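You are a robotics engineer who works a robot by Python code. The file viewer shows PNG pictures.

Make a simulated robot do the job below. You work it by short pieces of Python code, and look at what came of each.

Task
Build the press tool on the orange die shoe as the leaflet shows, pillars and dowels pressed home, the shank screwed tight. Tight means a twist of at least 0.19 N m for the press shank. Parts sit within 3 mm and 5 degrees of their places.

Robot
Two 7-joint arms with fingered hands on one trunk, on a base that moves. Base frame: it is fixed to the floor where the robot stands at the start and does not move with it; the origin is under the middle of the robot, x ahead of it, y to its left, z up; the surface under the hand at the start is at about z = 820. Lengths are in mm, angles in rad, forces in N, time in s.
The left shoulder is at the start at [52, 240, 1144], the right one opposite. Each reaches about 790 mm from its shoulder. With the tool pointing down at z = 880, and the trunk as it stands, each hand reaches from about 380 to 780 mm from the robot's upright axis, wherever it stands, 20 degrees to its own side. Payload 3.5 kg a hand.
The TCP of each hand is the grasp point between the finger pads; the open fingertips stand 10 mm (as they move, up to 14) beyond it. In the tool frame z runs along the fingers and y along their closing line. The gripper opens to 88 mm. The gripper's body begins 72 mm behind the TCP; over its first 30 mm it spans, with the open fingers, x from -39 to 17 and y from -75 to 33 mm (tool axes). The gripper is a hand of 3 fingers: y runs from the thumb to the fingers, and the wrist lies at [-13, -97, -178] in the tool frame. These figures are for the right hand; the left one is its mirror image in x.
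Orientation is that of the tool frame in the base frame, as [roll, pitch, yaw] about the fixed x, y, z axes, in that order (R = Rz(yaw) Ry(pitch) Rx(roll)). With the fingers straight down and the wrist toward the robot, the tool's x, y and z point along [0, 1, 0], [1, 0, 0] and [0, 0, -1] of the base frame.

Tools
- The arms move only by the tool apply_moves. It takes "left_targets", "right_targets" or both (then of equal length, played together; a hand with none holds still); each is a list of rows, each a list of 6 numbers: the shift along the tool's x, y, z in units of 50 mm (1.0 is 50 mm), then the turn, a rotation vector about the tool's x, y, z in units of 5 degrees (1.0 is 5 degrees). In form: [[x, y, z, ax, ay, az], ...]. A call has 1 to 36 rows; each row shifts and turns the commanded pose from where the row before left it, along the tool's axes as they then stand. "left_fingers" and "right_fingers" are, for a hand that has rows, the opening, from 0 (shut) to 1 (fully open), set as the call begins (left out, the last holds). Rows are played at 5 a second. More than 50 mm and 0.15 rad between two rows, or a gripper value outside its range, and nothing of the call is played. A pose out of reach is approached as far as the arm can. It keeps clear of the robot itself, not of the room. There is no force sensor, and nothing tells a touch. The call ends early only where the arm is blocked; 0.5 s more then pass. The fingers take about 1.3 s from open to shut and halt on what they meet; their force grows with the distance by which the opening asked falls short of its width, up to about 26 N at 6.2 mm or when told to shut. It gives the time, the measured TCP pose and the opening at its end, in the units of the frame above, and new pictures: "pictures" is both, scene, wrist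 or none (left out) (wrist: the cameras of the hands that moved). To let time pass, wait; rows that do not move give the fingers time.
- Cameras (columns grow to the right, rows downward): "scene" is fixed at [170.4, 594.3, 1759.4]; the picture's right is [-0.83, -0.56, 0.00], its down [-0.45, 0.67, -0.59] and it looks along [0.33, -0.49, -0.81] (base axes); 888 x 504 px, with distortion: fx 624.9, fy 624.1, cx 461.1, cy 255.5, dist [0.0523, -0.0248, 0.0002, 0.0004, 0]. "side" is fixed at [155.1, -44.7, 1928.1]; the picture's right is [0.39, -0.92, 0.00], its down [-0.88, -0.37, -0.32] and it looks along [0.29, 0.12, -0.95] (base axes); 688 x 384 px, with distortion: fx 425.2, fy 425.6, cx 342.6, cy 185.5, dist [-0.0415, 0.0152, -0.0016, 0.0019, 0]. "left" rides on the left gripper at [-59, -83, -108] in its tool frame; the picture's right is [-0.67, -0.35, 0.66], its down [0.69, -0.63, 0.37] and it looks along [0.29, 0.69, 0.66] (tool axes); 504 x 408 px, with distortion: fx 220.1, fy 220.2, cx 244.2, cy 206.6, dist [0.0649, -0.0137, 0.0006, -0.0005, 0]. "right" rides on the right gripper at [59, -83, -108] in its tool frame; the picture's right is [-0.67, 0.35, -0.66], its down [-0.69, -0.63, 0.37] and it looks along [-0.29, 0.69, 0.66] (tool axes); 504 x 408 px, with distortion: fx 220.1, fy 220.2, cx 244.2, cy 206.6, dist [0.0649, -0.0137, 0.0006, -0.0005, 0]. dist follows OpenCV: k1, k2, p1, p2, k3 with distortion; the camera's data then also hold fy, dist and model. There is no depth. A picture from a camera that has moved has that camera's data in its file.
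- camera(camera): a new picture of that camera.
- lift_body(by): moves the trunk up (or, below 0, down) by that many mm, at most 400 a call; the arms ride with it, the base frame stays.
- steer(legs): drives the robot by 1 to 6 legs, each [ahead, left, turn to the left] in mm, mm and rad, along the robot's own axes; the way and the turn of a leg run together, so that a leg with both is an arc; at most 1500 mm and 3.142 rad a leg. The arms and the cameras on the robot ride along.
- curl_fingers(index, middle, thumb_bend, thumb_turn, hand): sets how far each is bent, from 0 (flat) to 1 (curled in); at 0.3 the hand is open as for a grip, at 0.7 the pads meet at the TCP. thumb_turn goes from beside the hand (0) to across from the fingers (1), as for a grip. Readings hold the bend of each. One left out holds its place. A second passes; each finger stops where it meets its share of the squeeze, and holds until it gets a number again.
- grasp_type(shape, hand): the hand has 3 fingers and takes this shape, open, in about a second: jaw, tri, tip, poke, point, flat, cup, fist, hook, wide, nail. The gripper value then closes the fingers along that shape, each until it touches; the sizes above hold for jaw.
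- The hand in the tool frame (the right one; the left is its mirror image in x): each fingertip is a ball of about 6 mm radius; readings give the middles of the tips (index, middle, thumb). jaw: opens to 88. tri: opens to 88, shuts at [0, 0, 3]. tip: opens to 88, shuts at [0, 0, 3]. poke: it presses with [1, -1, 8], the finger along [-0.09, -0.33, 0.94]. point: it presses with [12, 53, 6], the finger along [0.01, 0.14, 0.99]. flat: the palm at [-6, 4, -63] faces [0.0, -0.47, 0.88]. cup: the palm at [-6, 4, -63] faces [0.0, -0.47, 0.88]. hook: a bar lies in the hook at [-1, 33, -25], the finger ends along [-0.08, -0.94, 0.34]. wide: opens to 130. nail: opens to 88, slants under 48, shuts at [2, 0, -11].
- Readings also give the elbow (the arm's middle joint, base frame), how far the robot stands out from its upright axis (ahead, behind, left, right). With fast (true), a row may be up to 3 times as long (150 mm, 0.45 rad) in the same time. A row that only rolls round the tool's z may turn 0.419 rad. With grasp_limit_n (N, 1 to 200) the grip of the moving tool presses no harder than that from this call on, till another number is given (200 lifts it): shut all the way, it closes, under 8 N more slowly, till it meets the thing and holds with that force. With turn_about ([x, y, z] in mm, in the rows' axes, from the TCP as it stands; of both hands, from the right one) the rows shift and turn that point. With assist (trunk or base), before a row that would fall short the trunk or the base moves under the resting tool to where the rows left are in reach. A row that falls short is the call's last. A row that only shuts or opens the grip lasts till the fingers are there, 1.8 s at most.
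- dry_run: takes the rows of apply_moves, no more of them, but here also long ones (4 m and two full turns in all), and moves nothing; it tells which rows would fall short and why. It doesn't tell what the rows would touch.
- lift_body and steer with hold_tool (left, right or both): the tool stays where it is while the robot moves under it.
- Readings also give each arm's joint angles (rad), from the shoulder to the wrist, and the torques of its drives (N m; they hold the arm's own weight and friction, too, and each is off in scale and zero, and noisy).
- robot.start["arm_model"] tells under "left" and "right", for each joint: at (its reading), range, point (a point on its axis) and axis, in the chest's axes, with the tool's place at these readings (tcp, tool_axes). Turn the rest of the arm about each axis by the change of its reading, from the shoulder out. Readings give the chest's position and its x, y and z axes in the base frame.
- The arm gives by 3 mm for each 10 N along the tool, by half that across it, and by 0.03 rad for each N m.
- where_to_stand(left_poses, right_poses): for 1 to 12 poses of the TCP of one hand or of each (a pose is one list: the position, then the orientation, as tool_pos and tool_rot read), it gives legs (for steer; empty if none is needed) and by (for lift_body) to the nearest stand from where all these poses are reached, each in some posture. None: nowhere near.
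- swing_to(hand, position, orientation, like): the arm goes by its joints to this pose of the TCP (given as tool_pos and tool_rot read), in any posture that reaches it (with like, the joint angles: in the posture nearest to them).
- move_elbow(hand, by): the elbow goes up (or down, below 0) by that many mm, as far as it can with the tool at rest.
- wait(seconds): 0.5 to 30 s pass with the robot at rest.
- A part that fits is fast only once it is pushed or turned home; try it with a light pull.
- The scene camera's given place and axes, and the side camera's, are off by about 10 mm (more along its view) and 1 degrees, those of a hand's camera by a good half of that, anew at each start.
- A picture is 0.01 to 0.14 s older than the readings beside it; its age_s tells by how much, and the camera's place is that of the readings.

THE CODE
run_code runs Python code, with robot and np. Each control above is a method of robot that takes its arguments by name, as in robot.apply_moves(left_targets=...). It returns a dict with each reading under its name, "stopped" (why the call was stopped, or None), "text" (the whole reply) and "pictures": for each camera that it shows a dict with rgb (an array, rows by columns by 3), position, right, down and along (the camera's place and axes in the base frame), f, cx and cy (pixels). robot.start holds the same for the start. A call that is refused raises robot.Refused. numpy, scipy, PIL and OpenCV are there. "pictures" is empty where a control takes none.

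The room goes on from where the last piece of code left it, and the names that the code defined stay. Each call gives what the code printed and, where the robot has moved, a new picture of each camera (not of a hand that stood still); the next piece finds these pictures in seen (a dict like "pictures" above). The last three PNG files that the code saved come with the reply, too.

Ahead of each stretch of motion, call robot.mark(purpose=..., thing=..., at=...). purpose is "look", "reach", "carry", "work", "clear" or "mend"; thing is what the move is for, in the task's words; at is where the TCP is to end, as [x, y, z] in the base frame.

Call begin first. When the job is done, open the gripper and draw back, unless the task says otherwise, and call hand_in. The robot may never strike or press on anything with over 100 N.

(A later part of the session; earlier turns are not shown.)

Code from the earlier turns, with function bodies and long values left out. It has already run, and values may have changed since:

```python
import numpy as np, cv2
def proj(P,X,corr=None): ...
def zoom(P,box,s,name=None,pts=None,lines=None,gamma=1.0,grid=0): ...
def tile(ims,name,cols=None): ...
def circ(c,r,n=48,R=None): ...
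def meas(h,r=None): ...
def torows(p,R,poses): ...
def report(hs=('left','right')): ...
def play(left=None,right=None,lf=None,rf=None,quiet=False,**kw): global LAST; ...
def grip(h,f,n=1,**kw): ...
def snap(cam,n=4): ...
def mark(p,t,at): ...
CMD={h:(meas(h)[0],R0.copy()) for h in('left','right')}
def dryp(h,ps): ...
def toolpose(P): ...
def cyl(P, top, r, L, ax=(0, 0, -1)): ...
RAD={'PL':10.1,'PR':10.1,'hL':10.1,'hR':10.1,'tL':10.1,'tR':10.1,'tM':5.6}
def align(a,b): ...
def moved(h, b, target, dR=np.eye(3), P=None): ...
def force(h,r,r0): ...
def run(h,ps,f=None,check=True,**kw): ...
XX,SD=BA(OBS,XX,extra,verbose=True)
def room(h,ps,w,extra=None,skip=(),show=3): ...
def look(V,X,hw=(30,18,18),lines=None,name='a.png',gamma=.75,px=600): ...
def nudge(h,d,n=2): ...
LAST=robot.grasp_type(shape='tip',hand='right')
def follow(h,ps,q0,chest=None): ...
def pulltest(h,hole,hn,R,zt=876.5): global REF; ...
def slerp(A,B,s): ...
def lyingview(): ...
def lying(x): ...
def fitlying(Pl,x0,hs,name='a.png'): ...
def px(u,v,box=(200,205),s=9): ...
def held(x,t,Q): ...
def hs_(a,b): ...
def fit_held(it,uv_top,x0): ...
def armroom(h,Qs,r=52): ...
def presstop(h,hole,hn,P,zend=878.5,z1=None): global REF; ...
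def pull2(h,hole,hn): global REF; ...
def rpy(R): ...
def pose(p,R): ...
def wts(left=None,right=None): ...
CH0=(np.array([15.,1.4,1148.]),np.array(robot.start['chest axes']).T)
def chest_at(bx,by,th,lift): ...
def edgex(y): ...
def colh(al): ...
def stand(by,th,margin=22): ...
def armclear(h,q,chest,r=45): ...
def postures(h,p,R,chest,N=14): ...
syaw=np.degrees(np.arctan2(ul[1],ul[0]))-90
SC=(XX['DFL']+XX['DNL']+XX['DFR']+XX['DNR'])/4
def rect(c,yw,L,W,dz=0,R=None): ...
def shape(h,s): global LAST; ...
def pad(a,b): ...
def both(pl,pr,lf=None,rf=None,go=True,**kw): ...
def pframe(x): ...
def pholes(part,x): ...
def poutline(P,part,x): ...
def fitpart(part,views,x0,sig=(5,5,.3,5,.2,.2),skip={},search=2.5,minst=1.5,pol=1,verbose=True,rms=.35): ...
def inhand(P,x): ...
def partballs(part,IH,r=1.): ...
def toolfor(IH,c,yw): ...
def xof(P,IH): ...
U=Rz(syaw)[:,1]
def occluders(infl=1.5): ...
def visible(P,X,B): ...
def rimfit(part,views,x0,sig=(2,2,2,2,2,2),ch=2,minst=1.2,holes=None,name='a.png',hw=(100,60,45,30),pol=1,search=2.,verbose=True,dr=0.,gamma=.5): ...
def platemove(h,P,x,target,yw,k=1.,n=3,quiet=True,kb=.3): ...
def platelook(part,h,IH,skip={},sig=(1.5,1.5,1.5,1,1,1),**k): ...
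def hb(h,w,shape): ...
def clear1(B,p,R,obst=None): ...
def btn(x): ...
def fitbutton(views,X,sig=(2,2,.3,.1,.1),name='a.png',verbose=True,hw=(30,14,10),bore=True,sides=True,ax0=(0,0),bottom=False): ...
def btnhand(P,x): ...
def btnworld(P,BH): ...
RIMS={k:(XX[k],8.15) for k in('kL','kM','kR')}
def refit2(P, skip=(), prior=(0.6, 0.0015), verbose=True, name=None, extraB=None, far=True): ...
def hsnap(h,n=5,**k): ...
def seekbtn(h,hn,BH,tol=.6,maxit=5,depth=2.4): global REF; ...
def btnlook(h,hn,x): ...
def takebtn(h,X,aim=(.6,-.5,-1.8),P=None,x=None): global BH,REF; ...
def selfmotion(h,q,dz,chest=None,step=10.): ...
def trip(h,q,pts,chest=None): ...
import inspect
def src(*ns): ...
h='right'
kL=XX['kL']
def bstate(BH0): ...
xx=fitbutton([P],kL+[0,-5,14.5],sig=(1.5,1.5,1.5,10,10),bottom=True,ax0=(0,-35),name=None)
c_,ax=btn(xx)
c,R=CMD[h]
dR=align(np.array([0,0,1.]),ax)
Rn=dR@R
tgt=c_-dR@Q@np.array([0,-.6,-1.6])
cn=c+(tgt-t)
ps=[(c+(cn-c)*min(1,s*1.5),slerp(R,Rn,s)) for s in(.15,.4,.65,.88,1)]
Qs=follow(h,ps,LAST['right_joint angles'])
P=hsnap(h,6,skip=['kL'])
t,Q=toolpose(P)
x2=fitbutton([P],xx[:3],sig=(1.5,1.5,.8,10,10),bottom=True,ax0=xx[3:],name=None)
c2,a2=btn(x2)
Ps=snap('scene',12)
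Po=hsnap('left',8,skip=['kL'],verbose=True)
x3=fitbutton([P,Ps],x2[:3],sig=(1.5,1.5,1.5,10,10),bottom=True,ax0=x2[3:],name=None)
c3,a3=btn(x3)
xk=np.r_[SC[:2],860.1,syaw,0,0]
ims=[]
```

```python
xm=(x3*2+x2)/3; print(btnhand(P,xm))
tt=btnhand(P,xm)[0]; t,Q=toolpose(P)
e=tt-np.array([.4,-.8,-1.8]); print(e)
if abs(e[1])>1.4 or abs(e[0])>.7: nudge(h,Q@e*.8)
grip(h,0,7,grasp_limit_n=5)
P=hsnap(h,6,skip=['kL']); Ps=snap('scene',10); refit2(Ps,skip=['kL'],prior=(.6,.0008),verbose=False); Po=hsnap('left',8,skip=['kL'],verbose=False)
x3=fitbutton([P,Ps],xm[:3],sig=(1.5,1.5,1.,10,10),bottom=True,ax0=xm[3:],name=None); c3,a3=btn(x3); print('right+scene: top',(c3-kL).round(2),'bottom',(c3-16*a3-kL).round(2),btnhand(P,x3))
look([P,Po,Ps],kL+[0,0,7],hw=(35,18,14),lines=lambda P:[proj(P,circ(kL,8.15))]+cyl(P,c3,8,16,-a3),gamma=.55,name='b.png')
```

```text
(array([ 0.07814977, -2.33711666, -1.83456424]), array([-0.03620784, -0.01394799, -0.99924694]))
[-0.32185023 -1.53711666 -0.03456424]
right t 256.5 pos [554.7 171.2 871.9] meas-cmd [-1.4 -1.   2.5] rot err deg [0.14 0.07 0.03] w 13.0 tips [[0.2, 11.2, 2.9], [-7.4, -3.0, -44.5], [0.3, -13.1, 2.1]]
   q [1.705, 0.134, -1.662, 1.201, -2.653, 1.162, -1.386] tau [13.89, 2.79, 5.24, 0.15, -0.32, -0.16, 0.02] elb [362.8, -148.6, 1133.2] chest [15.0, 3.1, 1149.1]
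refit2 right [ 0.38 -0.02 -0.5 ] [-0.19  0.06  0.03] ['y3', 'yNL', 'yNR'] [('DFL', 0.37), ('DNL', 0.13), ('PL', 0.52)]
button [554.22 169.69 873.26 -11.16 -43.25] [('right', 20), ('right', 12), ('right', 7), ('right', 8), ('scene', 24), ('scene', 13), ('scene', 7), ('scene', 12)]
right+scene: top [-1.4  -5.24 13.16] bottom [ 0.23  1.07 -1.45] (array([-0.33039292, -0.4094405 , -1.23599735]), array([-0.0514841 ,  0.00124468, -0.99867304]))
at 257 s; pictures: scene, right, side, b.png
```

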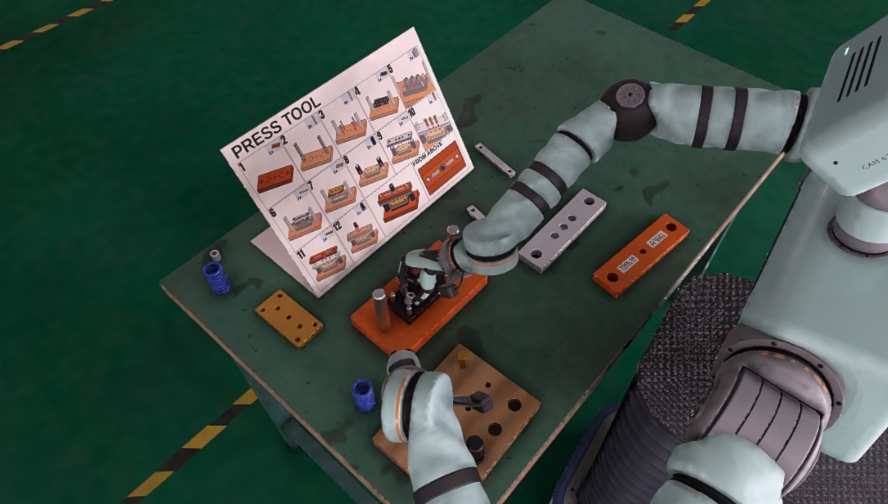

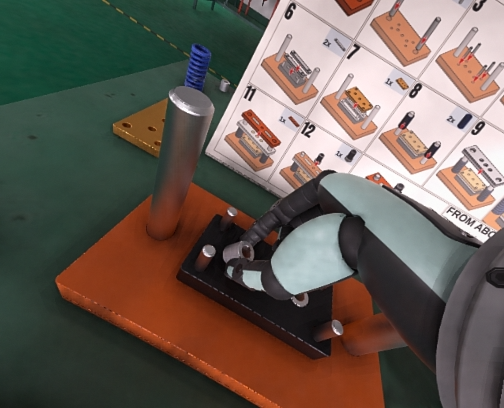

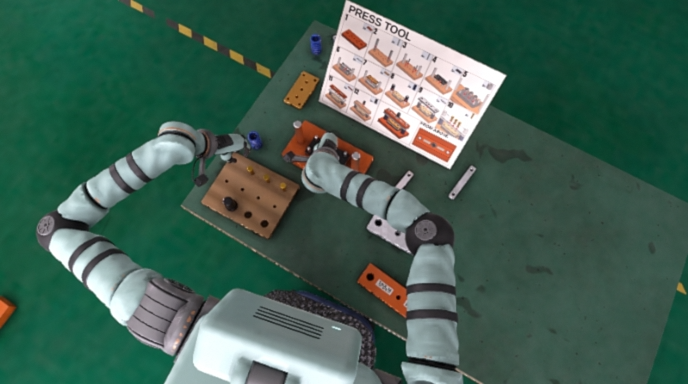

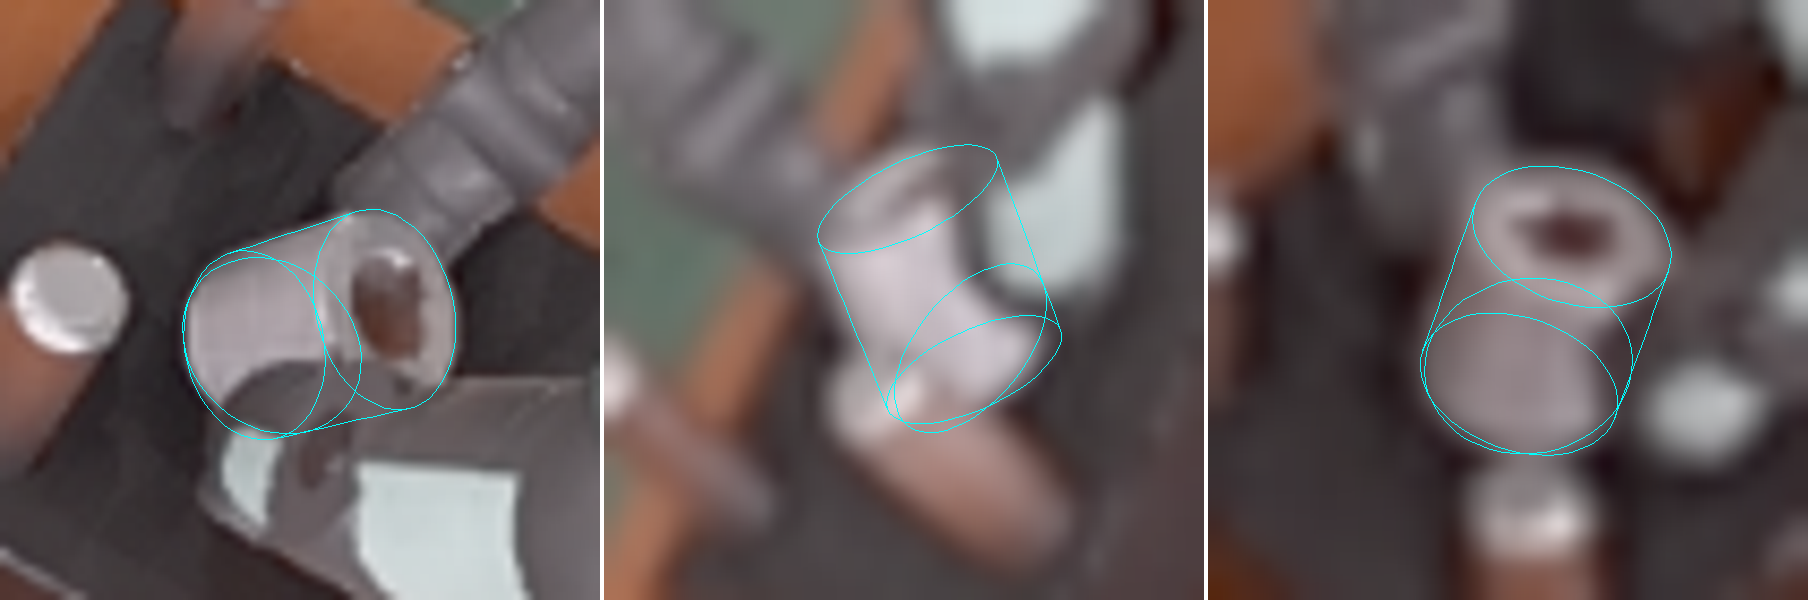

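```python
BH=btnhand(P,x3); b0=c3-16*a3; REF=LAST; t0,_=meas(h)
def turnbtn(P,x,tilt,target,ss=(.2,.5,.8,1,1)):
    c_,a_=btn(x); b0=c_-16*a_; hd=np.r_[a_[:2],0]; hd/=np.linalg.norm(hd); an=hd*np.sin(np.radians(tilt))+np.array([0,0,np.cos(np.radians(tilt))]); dR=align(a_,an); ps=[]
    for s in ss: ps.append(moved(h,b0,b0+(target-b0)*s,slerp(np.eye(3),dR,s),P))
    return ps
ps=turnbtn(P,x3,6.5,kL+[-.2,-.8,-.7]); room(h,ps,15); r=run(h,ps,quiet=True)
def b2():
    P=hsnap(h,6,skip=['kL'],verbose=False); Ps=snap('scene',10); refit2(Ps,skip=['kL'],prior=(.6,.0008),verbose=False); Po=hsnap('left',6,skip=['kL'],verbose=False); X0,a0=btnworld(P,BH)
    x3=fitbutton([P,Ps],X0,sig=(1.5,1.5,.6,8,8),bottom=False,ax0=a0,name=None); c3,a3=btn(x3); print('F',force(h,LAST,REF),'rigid top',(X0-kL).round(2),a0.round(1),'top',(c3-kL).round(2),'bottom',(c3-16*a3-kL).round(2),LAST['right_fingertips'])
    look([P,Po,Ps],kL+[0,0,7],hw=(35,18,14),lines=lambda P:[proj(P,circ(kL,8.15))]+cyl(P,c3,8,16,-a3),gamma=.55,name='b.png'); return P,x3
P,x3=b2()
```

```text
room [('DFL', 5.2), ('DNL', 6.2), ('DFR', 38.2)]
button [553.37 172.96 876.47  -3.78 -18.9 ] [('right', 17), ('right', 11), ('right', 7), ('scene', 22), ('scene', 11), ('scene', 7)]
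F [-0.8  0.   1.7] rigid top [-1.13 -2.25 14.13] [ -2.6 -11.2] top [-2.25 -1.98 16.37] bottom [-1.66  0.99  0.66] [[0.2, 11.2, 2.9], [-7.4, -3.0, -44.5], [0.3, -13.1, 2.1]]
at 258 s; pictures: scene, right, side, b.png
```

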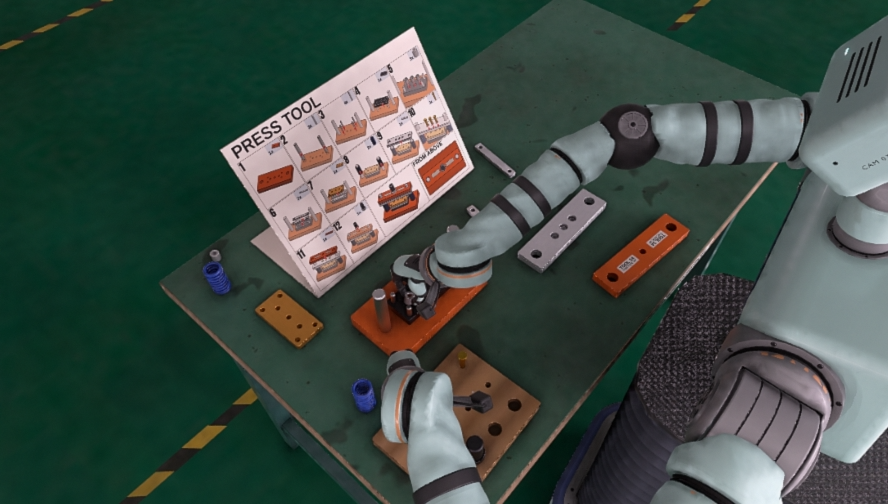

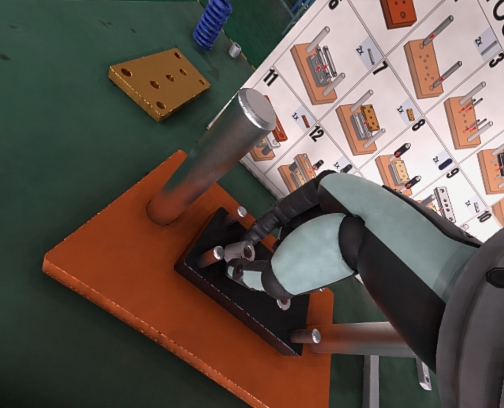

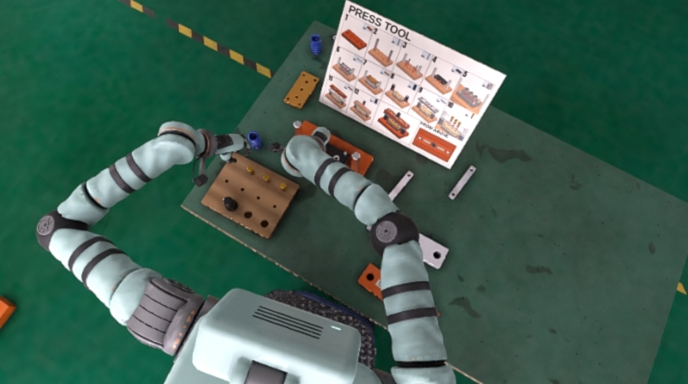

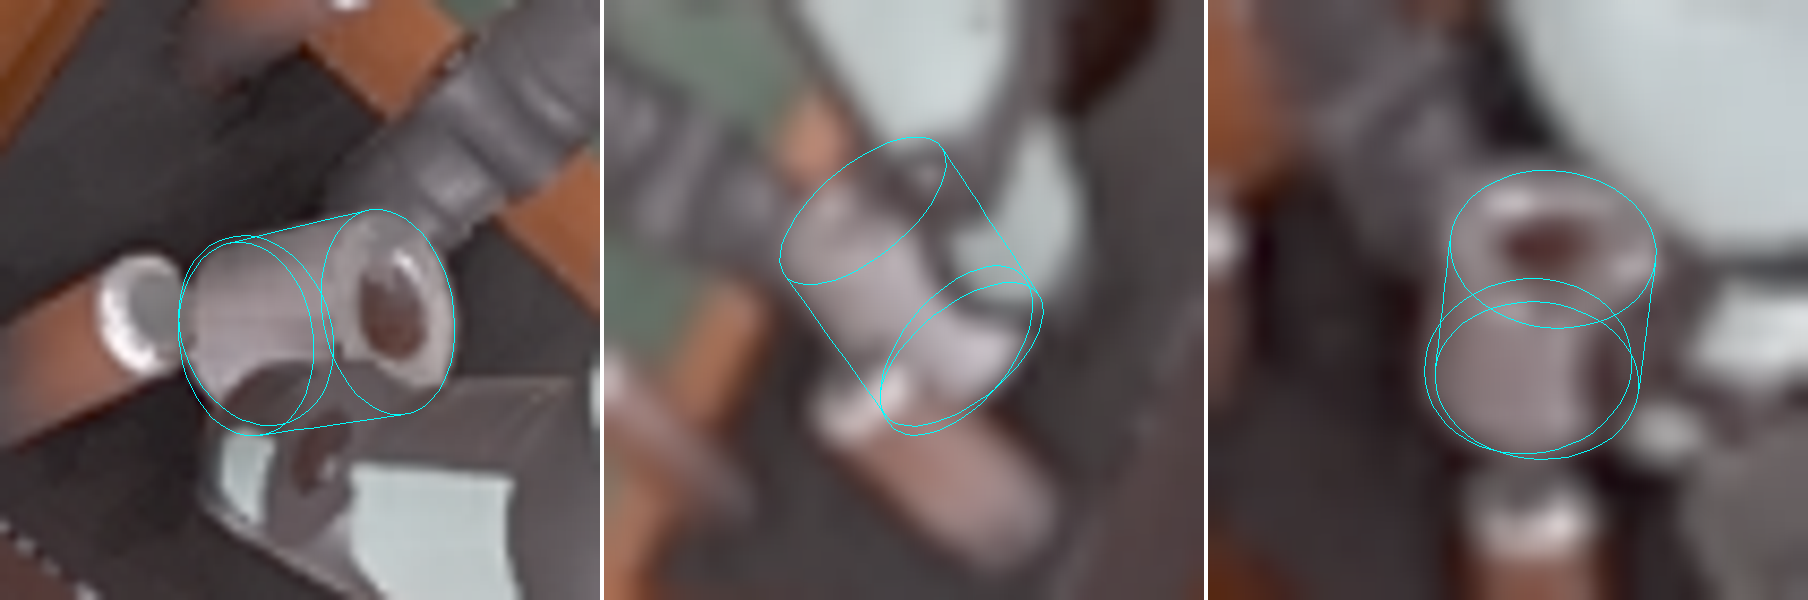

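```python
X0,a0=btnworld(P,BH)
xa=fitbutton([P],np.r_[X0[:2]+[0,-.7],kL[2]+14.6],sig=(1.5,1.5,.05,8,8),bottom=False,ax0=x3[3:],name=None); c_,a_=btn(xa); pin=c_-4.3*a_; print((c_-kL).round(2),(c_-16*a_-kL).round(2),(pin-kL).round(2))
dR=align(a_,np.array([0,0,1.])); tg=kL+[-.1,-.5,9.6]
ps=[moved(h,pin,pin+(tg-pin)*s,slerp(np.eye(3),dR,sr),P) for s,sr in((.2,.35),(.55,.75),(.9,1),(1,1),(1,1))]
room(h,ps,15); r=run(h,ps,quiet=True); BH=btnhand(P,xa)
P,x3=b2()
```

```text
button [554.6  171.79 874.7   -5.96 -17.86] [('right', 17), ('right', 11), ('right', 7)]
[-1.02 -3.14 14.6 ] [-0.08 -0.33 -1.12] [-0.77 -2.39 10.38]
room [('DFL', 1.2), ('DNL', 2.6), ('pilL', 21.2)]
button [554.3  174.15 875.39  -1.36  -5.54] [('right', 16), ('right', 11), ('right', 7), ('scene', 20), ('scene', 6), ('scene', 7)]
F [-2.1  1.2  1.6] rigid top [-0.82 -2.23 15.  ] [-3.1 -8.6] top [-1.32 -0.79 15.29] bottom [-1.11  0.1  -0.69] [[0.2, 11.2, 2.9], [-7.4, -3.0, -44.5], [0.4, -12.3, 2.0]]
at 260 s; pictures: scene, right, side, b.png
```

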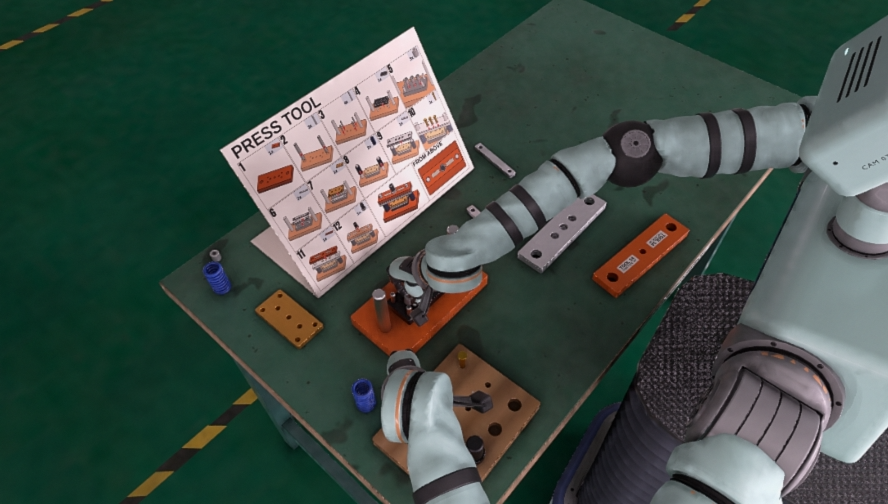

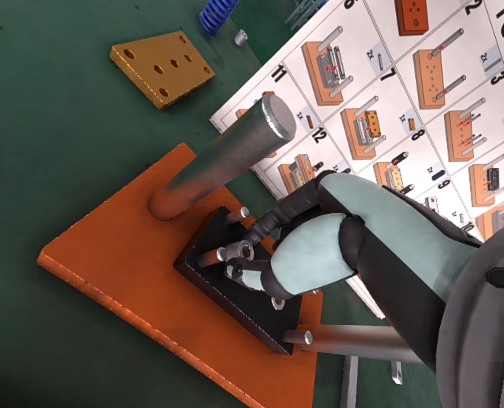

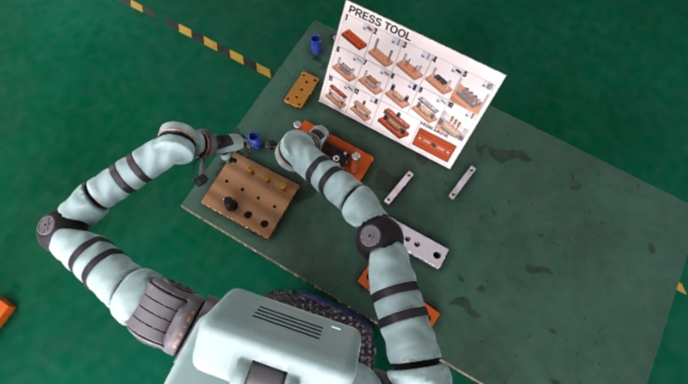

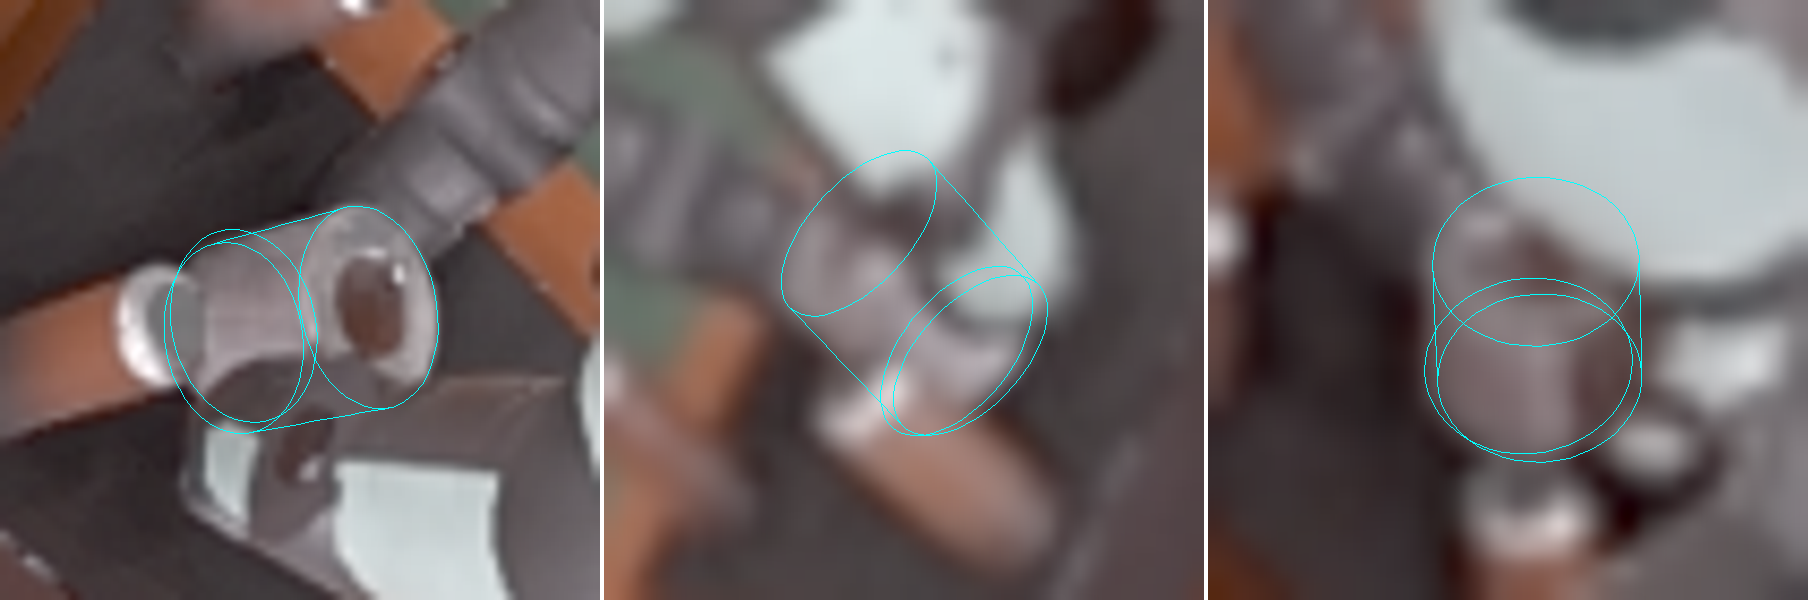

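```python
print(LAST['stopped']); print(LAST['text'][:600]); report(['right'])
c,R=CMD[h]; t,Q=meas(h); print(R[:,2].round(3),Q[:,2].round(3),toolpose(P)[1][:,2].round(3)); print(BH); print(t-kL)
```

```text
None
t: 259.6
left_tool_pos: [431.7, 329.7, 936.5]
left_tool_rot: [3.138, -0.003, 0.956]
left_gripper_width: 18.6
left_shape: tip
left_bend: [0.61, 0.93, 0.62, 1.0]
left_fingertips: [[0.6, 14.4, 3.6], [7.0, -2.9, -39.6], [-0.5, -15.6, 3.0]]
left_joint angles: [0.208, 1.368, -0.026, 2.117, 1.756, -1.239, 0.33]
left_joint torques: [6.48, 9.29, 5.83, 0.77, 0.09, 0.4, 0.07]
left_elbow: [105.5, 532.8, 1085.7]
right_tool_pos: [556.1, 173.3, 872.8]
right_tool_rot: [-3.139, 0.032, 1.431]
right_gripper_width: 13.4
right_shape: tip
right_bend: [0.64, 0.97, 0.64, 1.0]
right_fingertips: [[0.2, 11.2, 2.9], [-7.
right t 259.6 pos [556.1 173.3 872.8] meas-cmd [-1.5 -3.6  2.4] rot err deg [ 5.02 -1.59 -0.11] w 13.4 tips [[0.2, 11.2, 2.9], [-7.4, -3.0, -44.5], [0.4, -12.3, 2.0]]
   q [1.815, -0.164, -1.731, 0.693, -2.309, 1.382, -1.986] tau [14.04, 3.88, 3.55, -0.97, -0.32, -0.13, 0.04] elb [323.4, -61.0, 1137.1] chest [16.1, 3.2, 1149.0]
[-0.035 -0.119 -0.992] [-0.007 -0.031 -0.999] [-0.008 -0.03  -1.   ]
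(array([-1.17005925, -0.16766659, -1.7623591 ]), array([-0.12037691, -0.02172401, -0.99249054]))
[ 0.48004764 -1.63684642 12.7       ]
at 260 s; pictures: none, as the robot has not moved
```

```python
print(LAST['text'][600:]); print(r['text'][:200]); print(len(ps)); print(dryp(h,[CMD[h]]))
print(np.round(torows(*ps[0],ps[1:]),3))
```

```text
4, -3.0, -44.5], [0.4, -12.3, 2.0]]
right_joint angles: [1.815, -0.164, -1.731, 0.693, -2.309, 1.382, -1.986]
right_joint torques: [14.04, 3.88, 3.55, -0.97, -0.32, -0.13, 0.04]
right_elbow: [323.4, -61.0, 1137.1]
right joints allow a turn about the tool's z of: [0.0, -1.047]
trunk travel left (down, up): [-225.0, 230.0]
robot x, y, heading: [2.1, 4.6, 0.006]
stands out: [592.0, 230.0, 607.0, 315.0]
chest position: [16.1, 3.2, 1149.0]
chest axes: [[0.9899, -0.0003, -0.1417], [0.0, 1.0, -0.0024], [0.1417, 0.0023, 0.9899]]
t: 259.6
left_tool_pos: [431.7, 329.7, 936.5]
left_tool_rot: [3.138, -0.003, 0.956]
left_gripper_width: 18.6
left_shape: tip
left_bend: [0.61, 0.93, 0.62, 1.0]
left_fingertips: [[0.6, 14.4, 3.6], [7.0
5
every row is in reach
[[ 0.017  0.003  0.006  0.156 -0.838 -0.004]
 [ 0.016  0.003  0.005  0.098 -0.524 -0.003]
 [ 0.004  0.001  0.001  0.     0.     0.   ]
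 [ 0.     0.     0.     0.     0.     0.   ]]
at 260 s; pictures: scene, side
```

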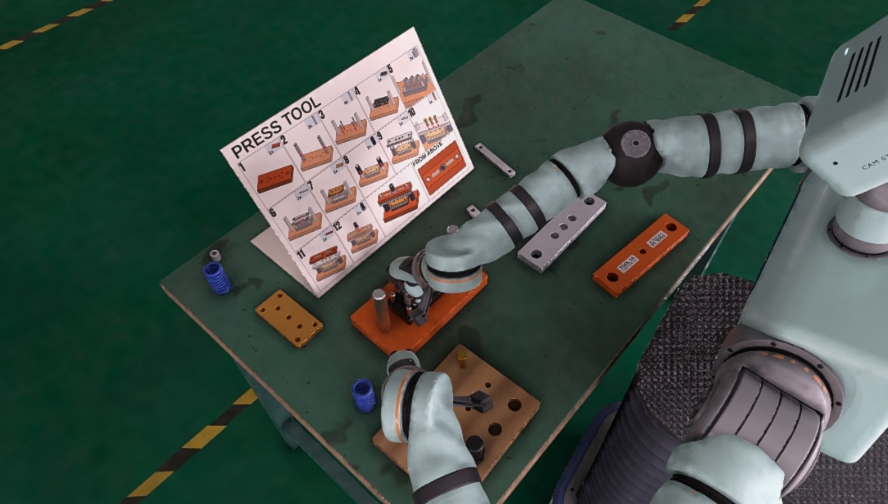

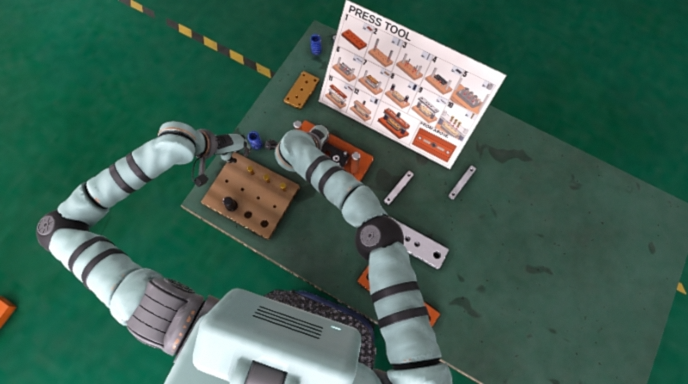

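```python
X0,a0=btnworld(P,BH); xa=fitbutton([P],np.r_[x3[:2],kL[2]+15],sig=(1.5,1.5,.05,8,8),bottom=False,ax0=x3[3:],name=None); BH=btnhand(P,xa)
c,R=CMD[h]; t,Q=meas(h); Rn=slerp(R,Q,.85); REF=LAST
ps=[(c+np.array([.3,-.8,-2.6])*s,slerp(R,Rn,sr)) for s,sr in((.3,.6),(.7,1),(1,1),(1,1))]
r=run(h,ps); P,x3=b2()
```

```text
button [554.47 173.9  875.1   -1.77  -4.92] [('right', 17), ('right', 11), ('right', 7)]
right t 260.9 pos [556.6 171.8 871.7] meas-cmd [-1.3 -4.3  3.9] rot err deg [ 5.26 -1.51  0.09] w 11.1 tips [[0.3, 10.9, 3.9], [-7.4, -3.0, -44.5], [1.2, -12.6, 3.5]]
   q [1.803, -0.087, -1.724, 0.833, -2.358, 1.325, -1.843] tau [11.96, 3.37, 3.2, -0.02, 0.04, 0.08, 0.01] elb [333.6, -81.1, 1142.3] chest [15.0, 1.8, 1147.4]
button [554.94 172.91 872.26  -4.46  -9.74] [('right', 16), ('right', 10), ('right', 7), ('scene', 19), ('scene', 13), ('scene', 7)]
F [0.7 0.3 3.5] rigid top [-1.13 -2.04 13.24] [ -3.9 -12.8] top [-0.68 -2.03 12.16] bottom [ 0.03 -0.48 -3.75] [[0.3, 10.9, 3.9], [-7.4, -3.0, -44.5], [1.2, -12.6, 3.5]]
at 261 s; pictures: scene, right, side, b.png
```

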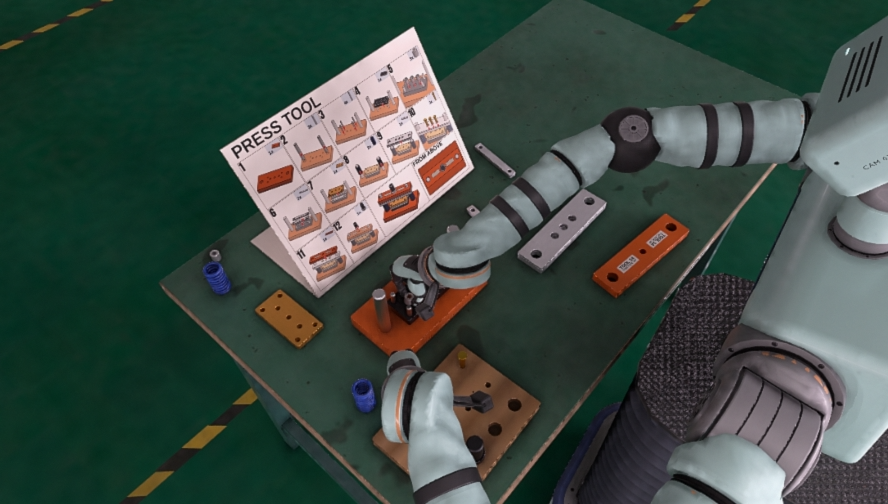

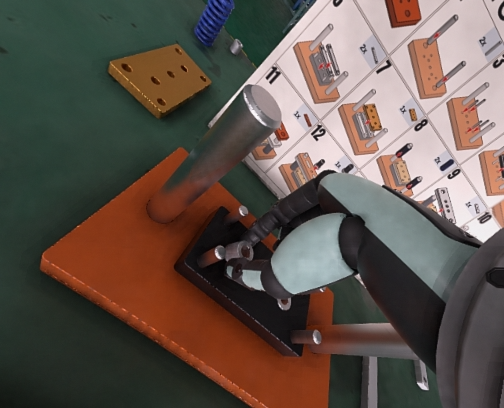

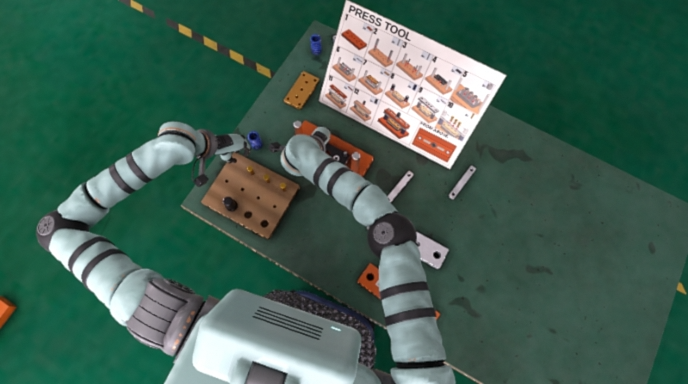

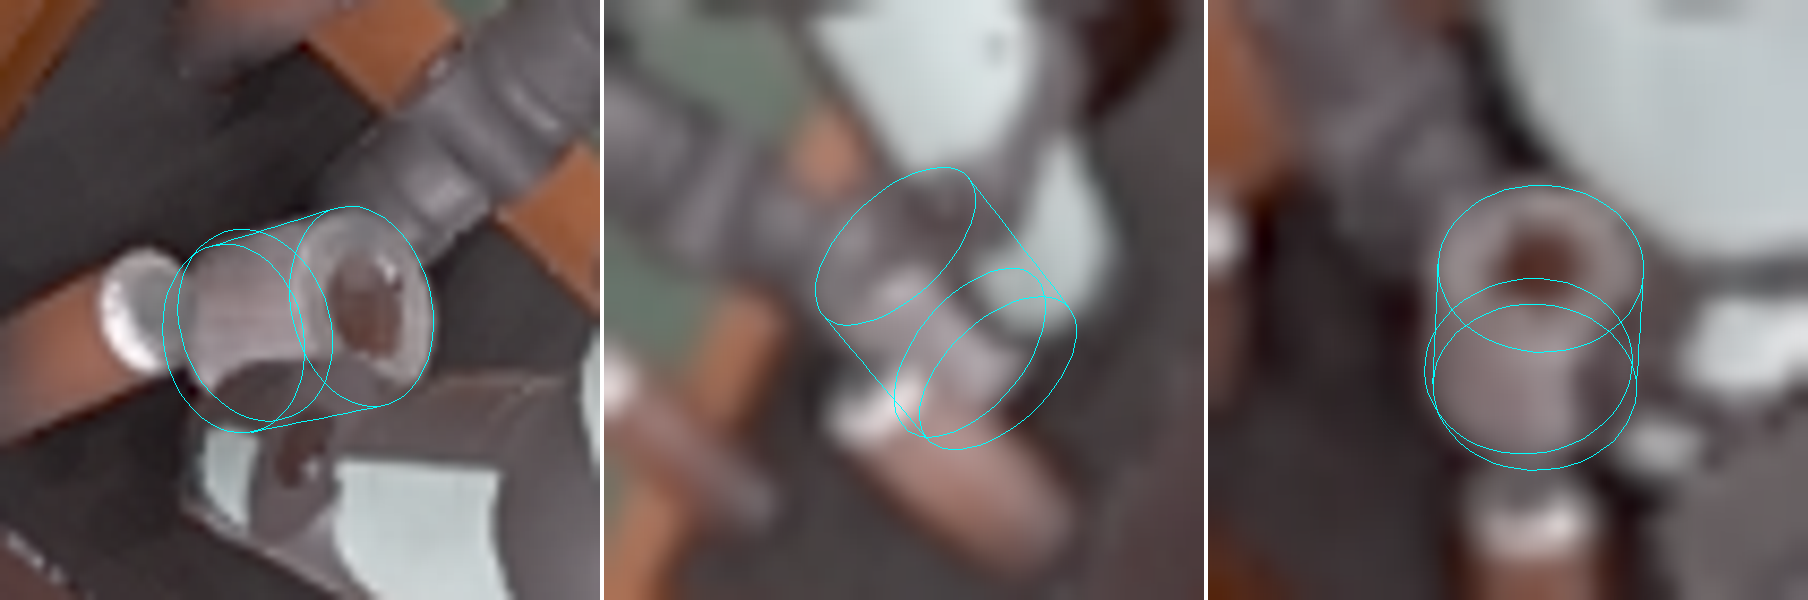

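```python
t,Q=meas(h); CMD[h]=(t-np.array([-1.5,-1.5,3.]),Q)
c,R=CMD[h]; r=play(right=[(c+[.2,1.2,-.2],R),(c+[.2,1.4,-.8],R),(c+[.2,1.4,-.8],R)],quiet=True)
P,x3=b2()
if x3[2]-kL[2]<13.8:
    grip(h,.25,3)
    P=hsnap(h,4,skip=['kL'],verbose=False); Ps=snap('scene',8); refit2(Ps,skip=['kL'],prior=(.6,.0008),verbose=False); Po=hsnap('left',6,skip=['kL'],verbose=False)
    look([P,Po,Ps],kL+[0,0,7],hw=(35,18,14),lines=lambda P:[proj(P,circ(kL,8.15))],gamma=.55,name='a.png')
```

```text
button [555.02 172.55 872.03  -5.88 -10.78] [('right', 16), ('right', 11), ('right', 7), ('scene', 19), ('scene', 13), ('scene', 7)]
F [-0.2 -0.5  6.6] rigid top [-1.02 -2.26 12.73] [ -4.  -12.9] top [-0.6  -2.39 11.93] bottom [ 0.34 -0.68 -3.95] [[-0.5, 11.6, 2.8], [-7.3, -2.2, -46.1], [0.4, -12.6, 1.9]]
right t 263.5 pos [556.3 172.4 870.4] meas-cmd [-2.  -2.3  2.5] rot err deg [0.02 0.11 0.01] w 20.2 tips [[1.3, 11.6, 1.8], [-6.4, -2.8, -45.0], [1.6, -12.9, 0.9]]
   q [1.801, -0.089, -1.724, 0.829, -2.356, 1.323, -1.845] tau [11.77, 3.28, 3.21, -0.71, -0.18, -0.07, -0.02] elb [333.4, -83.4, 1141.5] chest [14.8, 1.8, 1147.4]
at 264 s; pictures: scene, right, side, b.png, a.png
```

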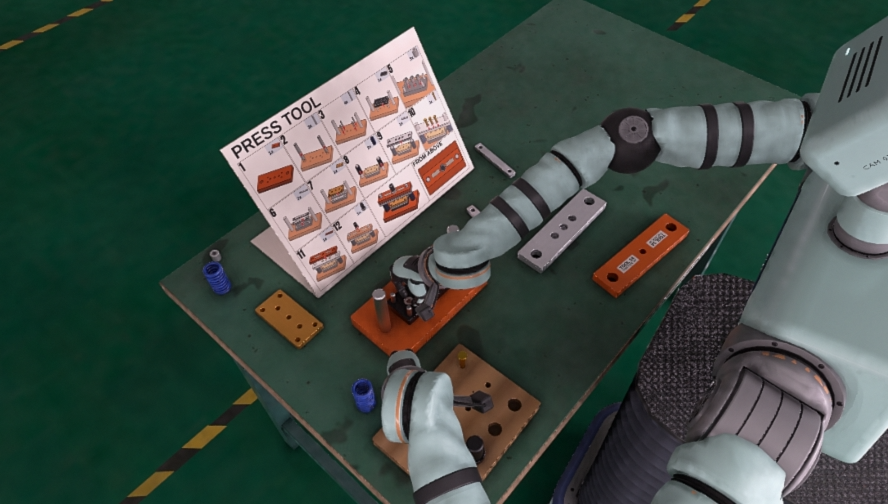

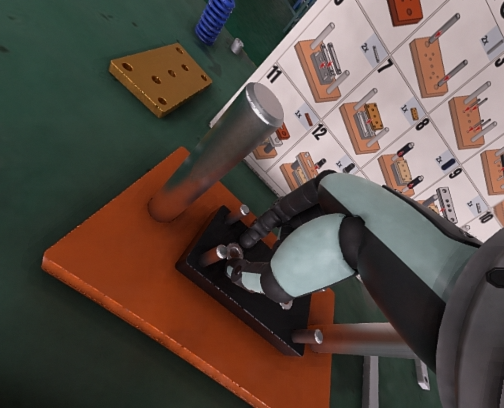

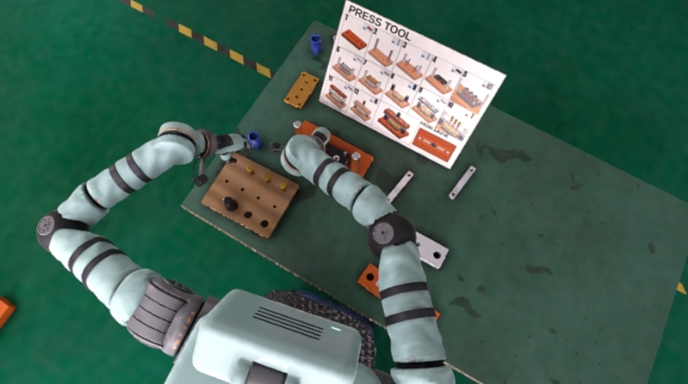

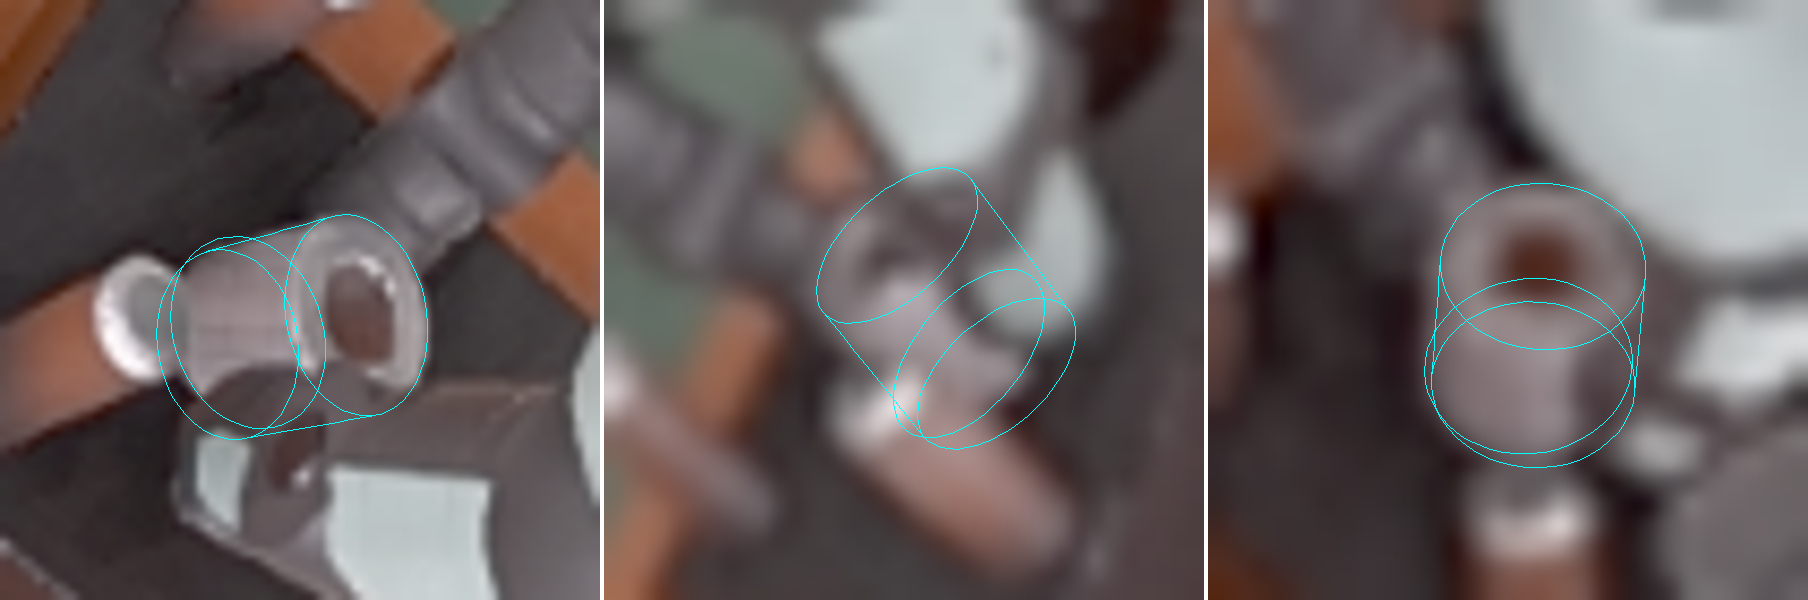

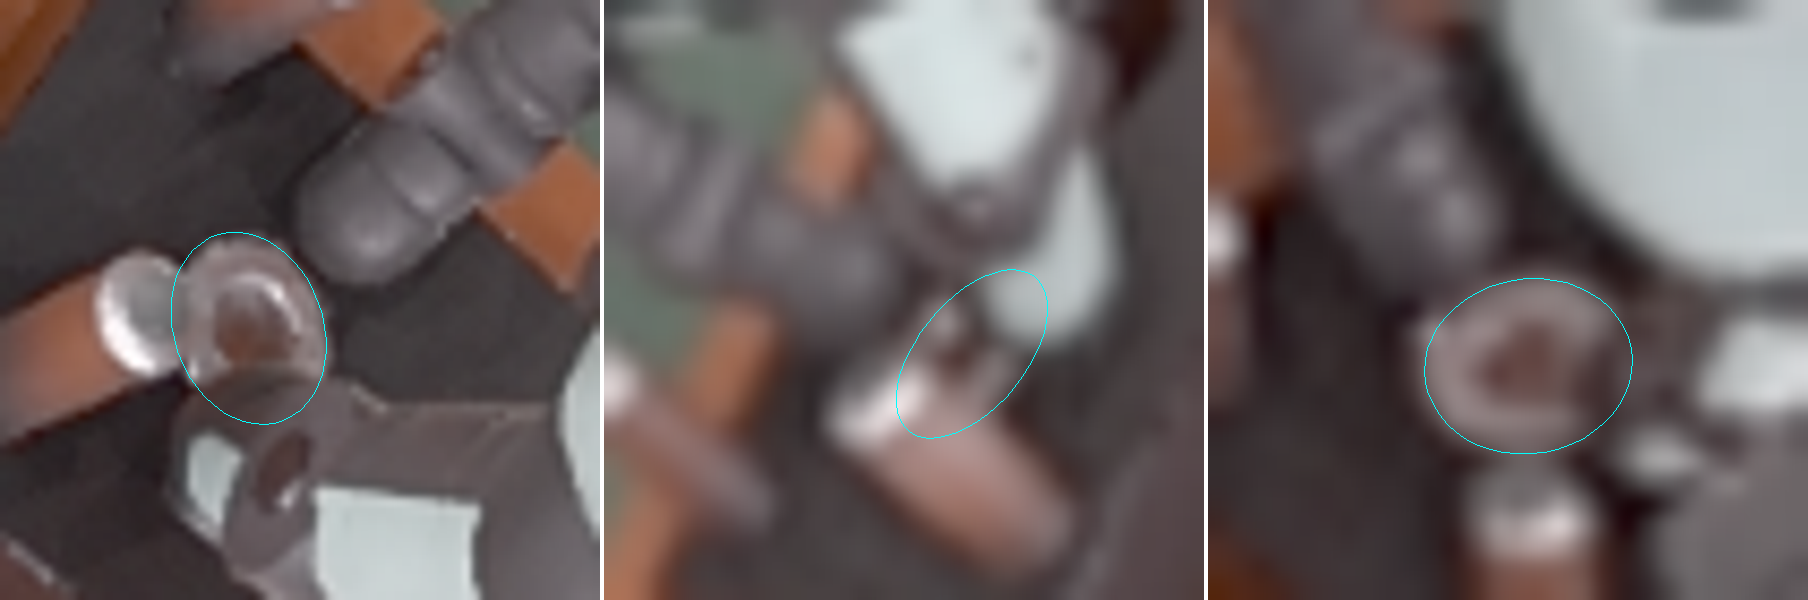

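```python
RIMS.pop('kL',None); RAD.pop('kL',None)
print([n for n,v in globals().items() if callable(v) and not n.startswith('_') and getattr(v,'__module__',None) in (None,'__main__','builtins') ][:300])
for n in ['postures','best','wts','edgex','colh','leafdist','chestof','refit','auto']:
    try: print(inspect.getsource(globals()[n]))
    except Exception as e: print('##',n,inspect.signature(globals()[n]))
print(CH0); print(XX.keys())
```

```text
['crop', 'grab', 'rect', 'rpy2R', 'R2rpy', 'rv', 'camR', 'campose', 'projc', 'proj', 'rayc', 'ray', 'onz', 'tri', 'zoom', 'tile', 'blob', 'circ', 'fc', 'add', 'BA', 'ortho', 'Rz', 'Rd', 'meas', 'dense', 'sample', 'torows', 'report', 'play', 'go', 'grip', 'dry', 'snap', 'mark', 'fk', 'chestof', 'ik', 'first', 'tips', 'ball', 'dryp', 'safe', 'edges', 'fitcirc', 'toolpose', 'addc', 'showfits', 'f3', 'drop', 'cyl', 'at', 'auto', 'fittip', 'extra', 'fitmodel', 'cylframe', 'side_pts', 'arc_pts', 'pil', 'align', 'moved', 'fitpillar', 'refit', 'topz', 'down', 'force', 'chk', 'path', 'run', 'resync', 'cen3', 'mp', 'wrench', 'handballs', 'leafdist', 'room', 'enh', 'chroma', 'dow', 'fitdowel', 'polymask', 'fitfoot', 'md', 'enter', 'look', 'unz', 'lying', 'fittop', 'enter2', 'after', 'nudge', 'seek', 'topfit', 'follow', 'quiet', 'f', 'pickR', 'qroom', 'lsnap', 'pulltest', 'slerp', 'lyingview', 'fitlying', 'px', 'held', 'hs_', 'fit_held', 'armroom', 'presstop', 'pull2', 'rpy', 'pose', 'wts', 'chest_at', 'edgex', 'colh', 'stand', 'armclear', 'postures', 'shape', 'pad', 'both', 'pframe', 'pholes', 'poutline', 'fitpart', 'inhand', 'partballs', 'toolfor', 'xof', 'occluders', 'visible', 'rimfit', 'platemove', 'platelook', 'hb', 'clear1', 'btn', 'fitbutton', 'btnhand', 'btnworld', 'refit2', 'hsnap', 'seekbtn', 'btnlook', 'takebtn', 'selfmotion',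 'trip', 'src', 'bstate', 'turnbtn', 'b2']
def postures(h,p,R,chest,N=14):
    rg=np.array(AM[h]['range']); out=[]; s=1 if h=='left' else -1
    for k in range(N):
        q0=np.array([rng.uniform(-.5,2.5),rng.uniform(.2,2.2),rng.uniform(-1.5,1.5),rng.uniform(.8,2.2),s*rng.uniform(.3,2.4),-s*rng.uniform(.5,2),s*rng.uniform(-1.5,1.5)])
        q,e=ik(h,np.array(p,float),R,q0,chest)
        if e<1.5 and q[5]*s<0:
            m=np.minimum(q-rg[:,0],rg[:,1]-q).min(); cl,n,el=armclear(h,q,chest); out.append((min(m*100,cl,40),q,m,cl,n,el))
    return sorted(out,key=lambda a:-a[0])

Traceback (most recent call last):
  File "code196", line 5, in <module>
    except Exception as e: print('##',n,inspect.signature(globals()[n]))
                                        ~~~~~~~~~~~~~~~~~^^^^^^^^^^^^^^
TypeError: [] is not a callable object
at 264 s; pictures: none, as the robot has not moved
```

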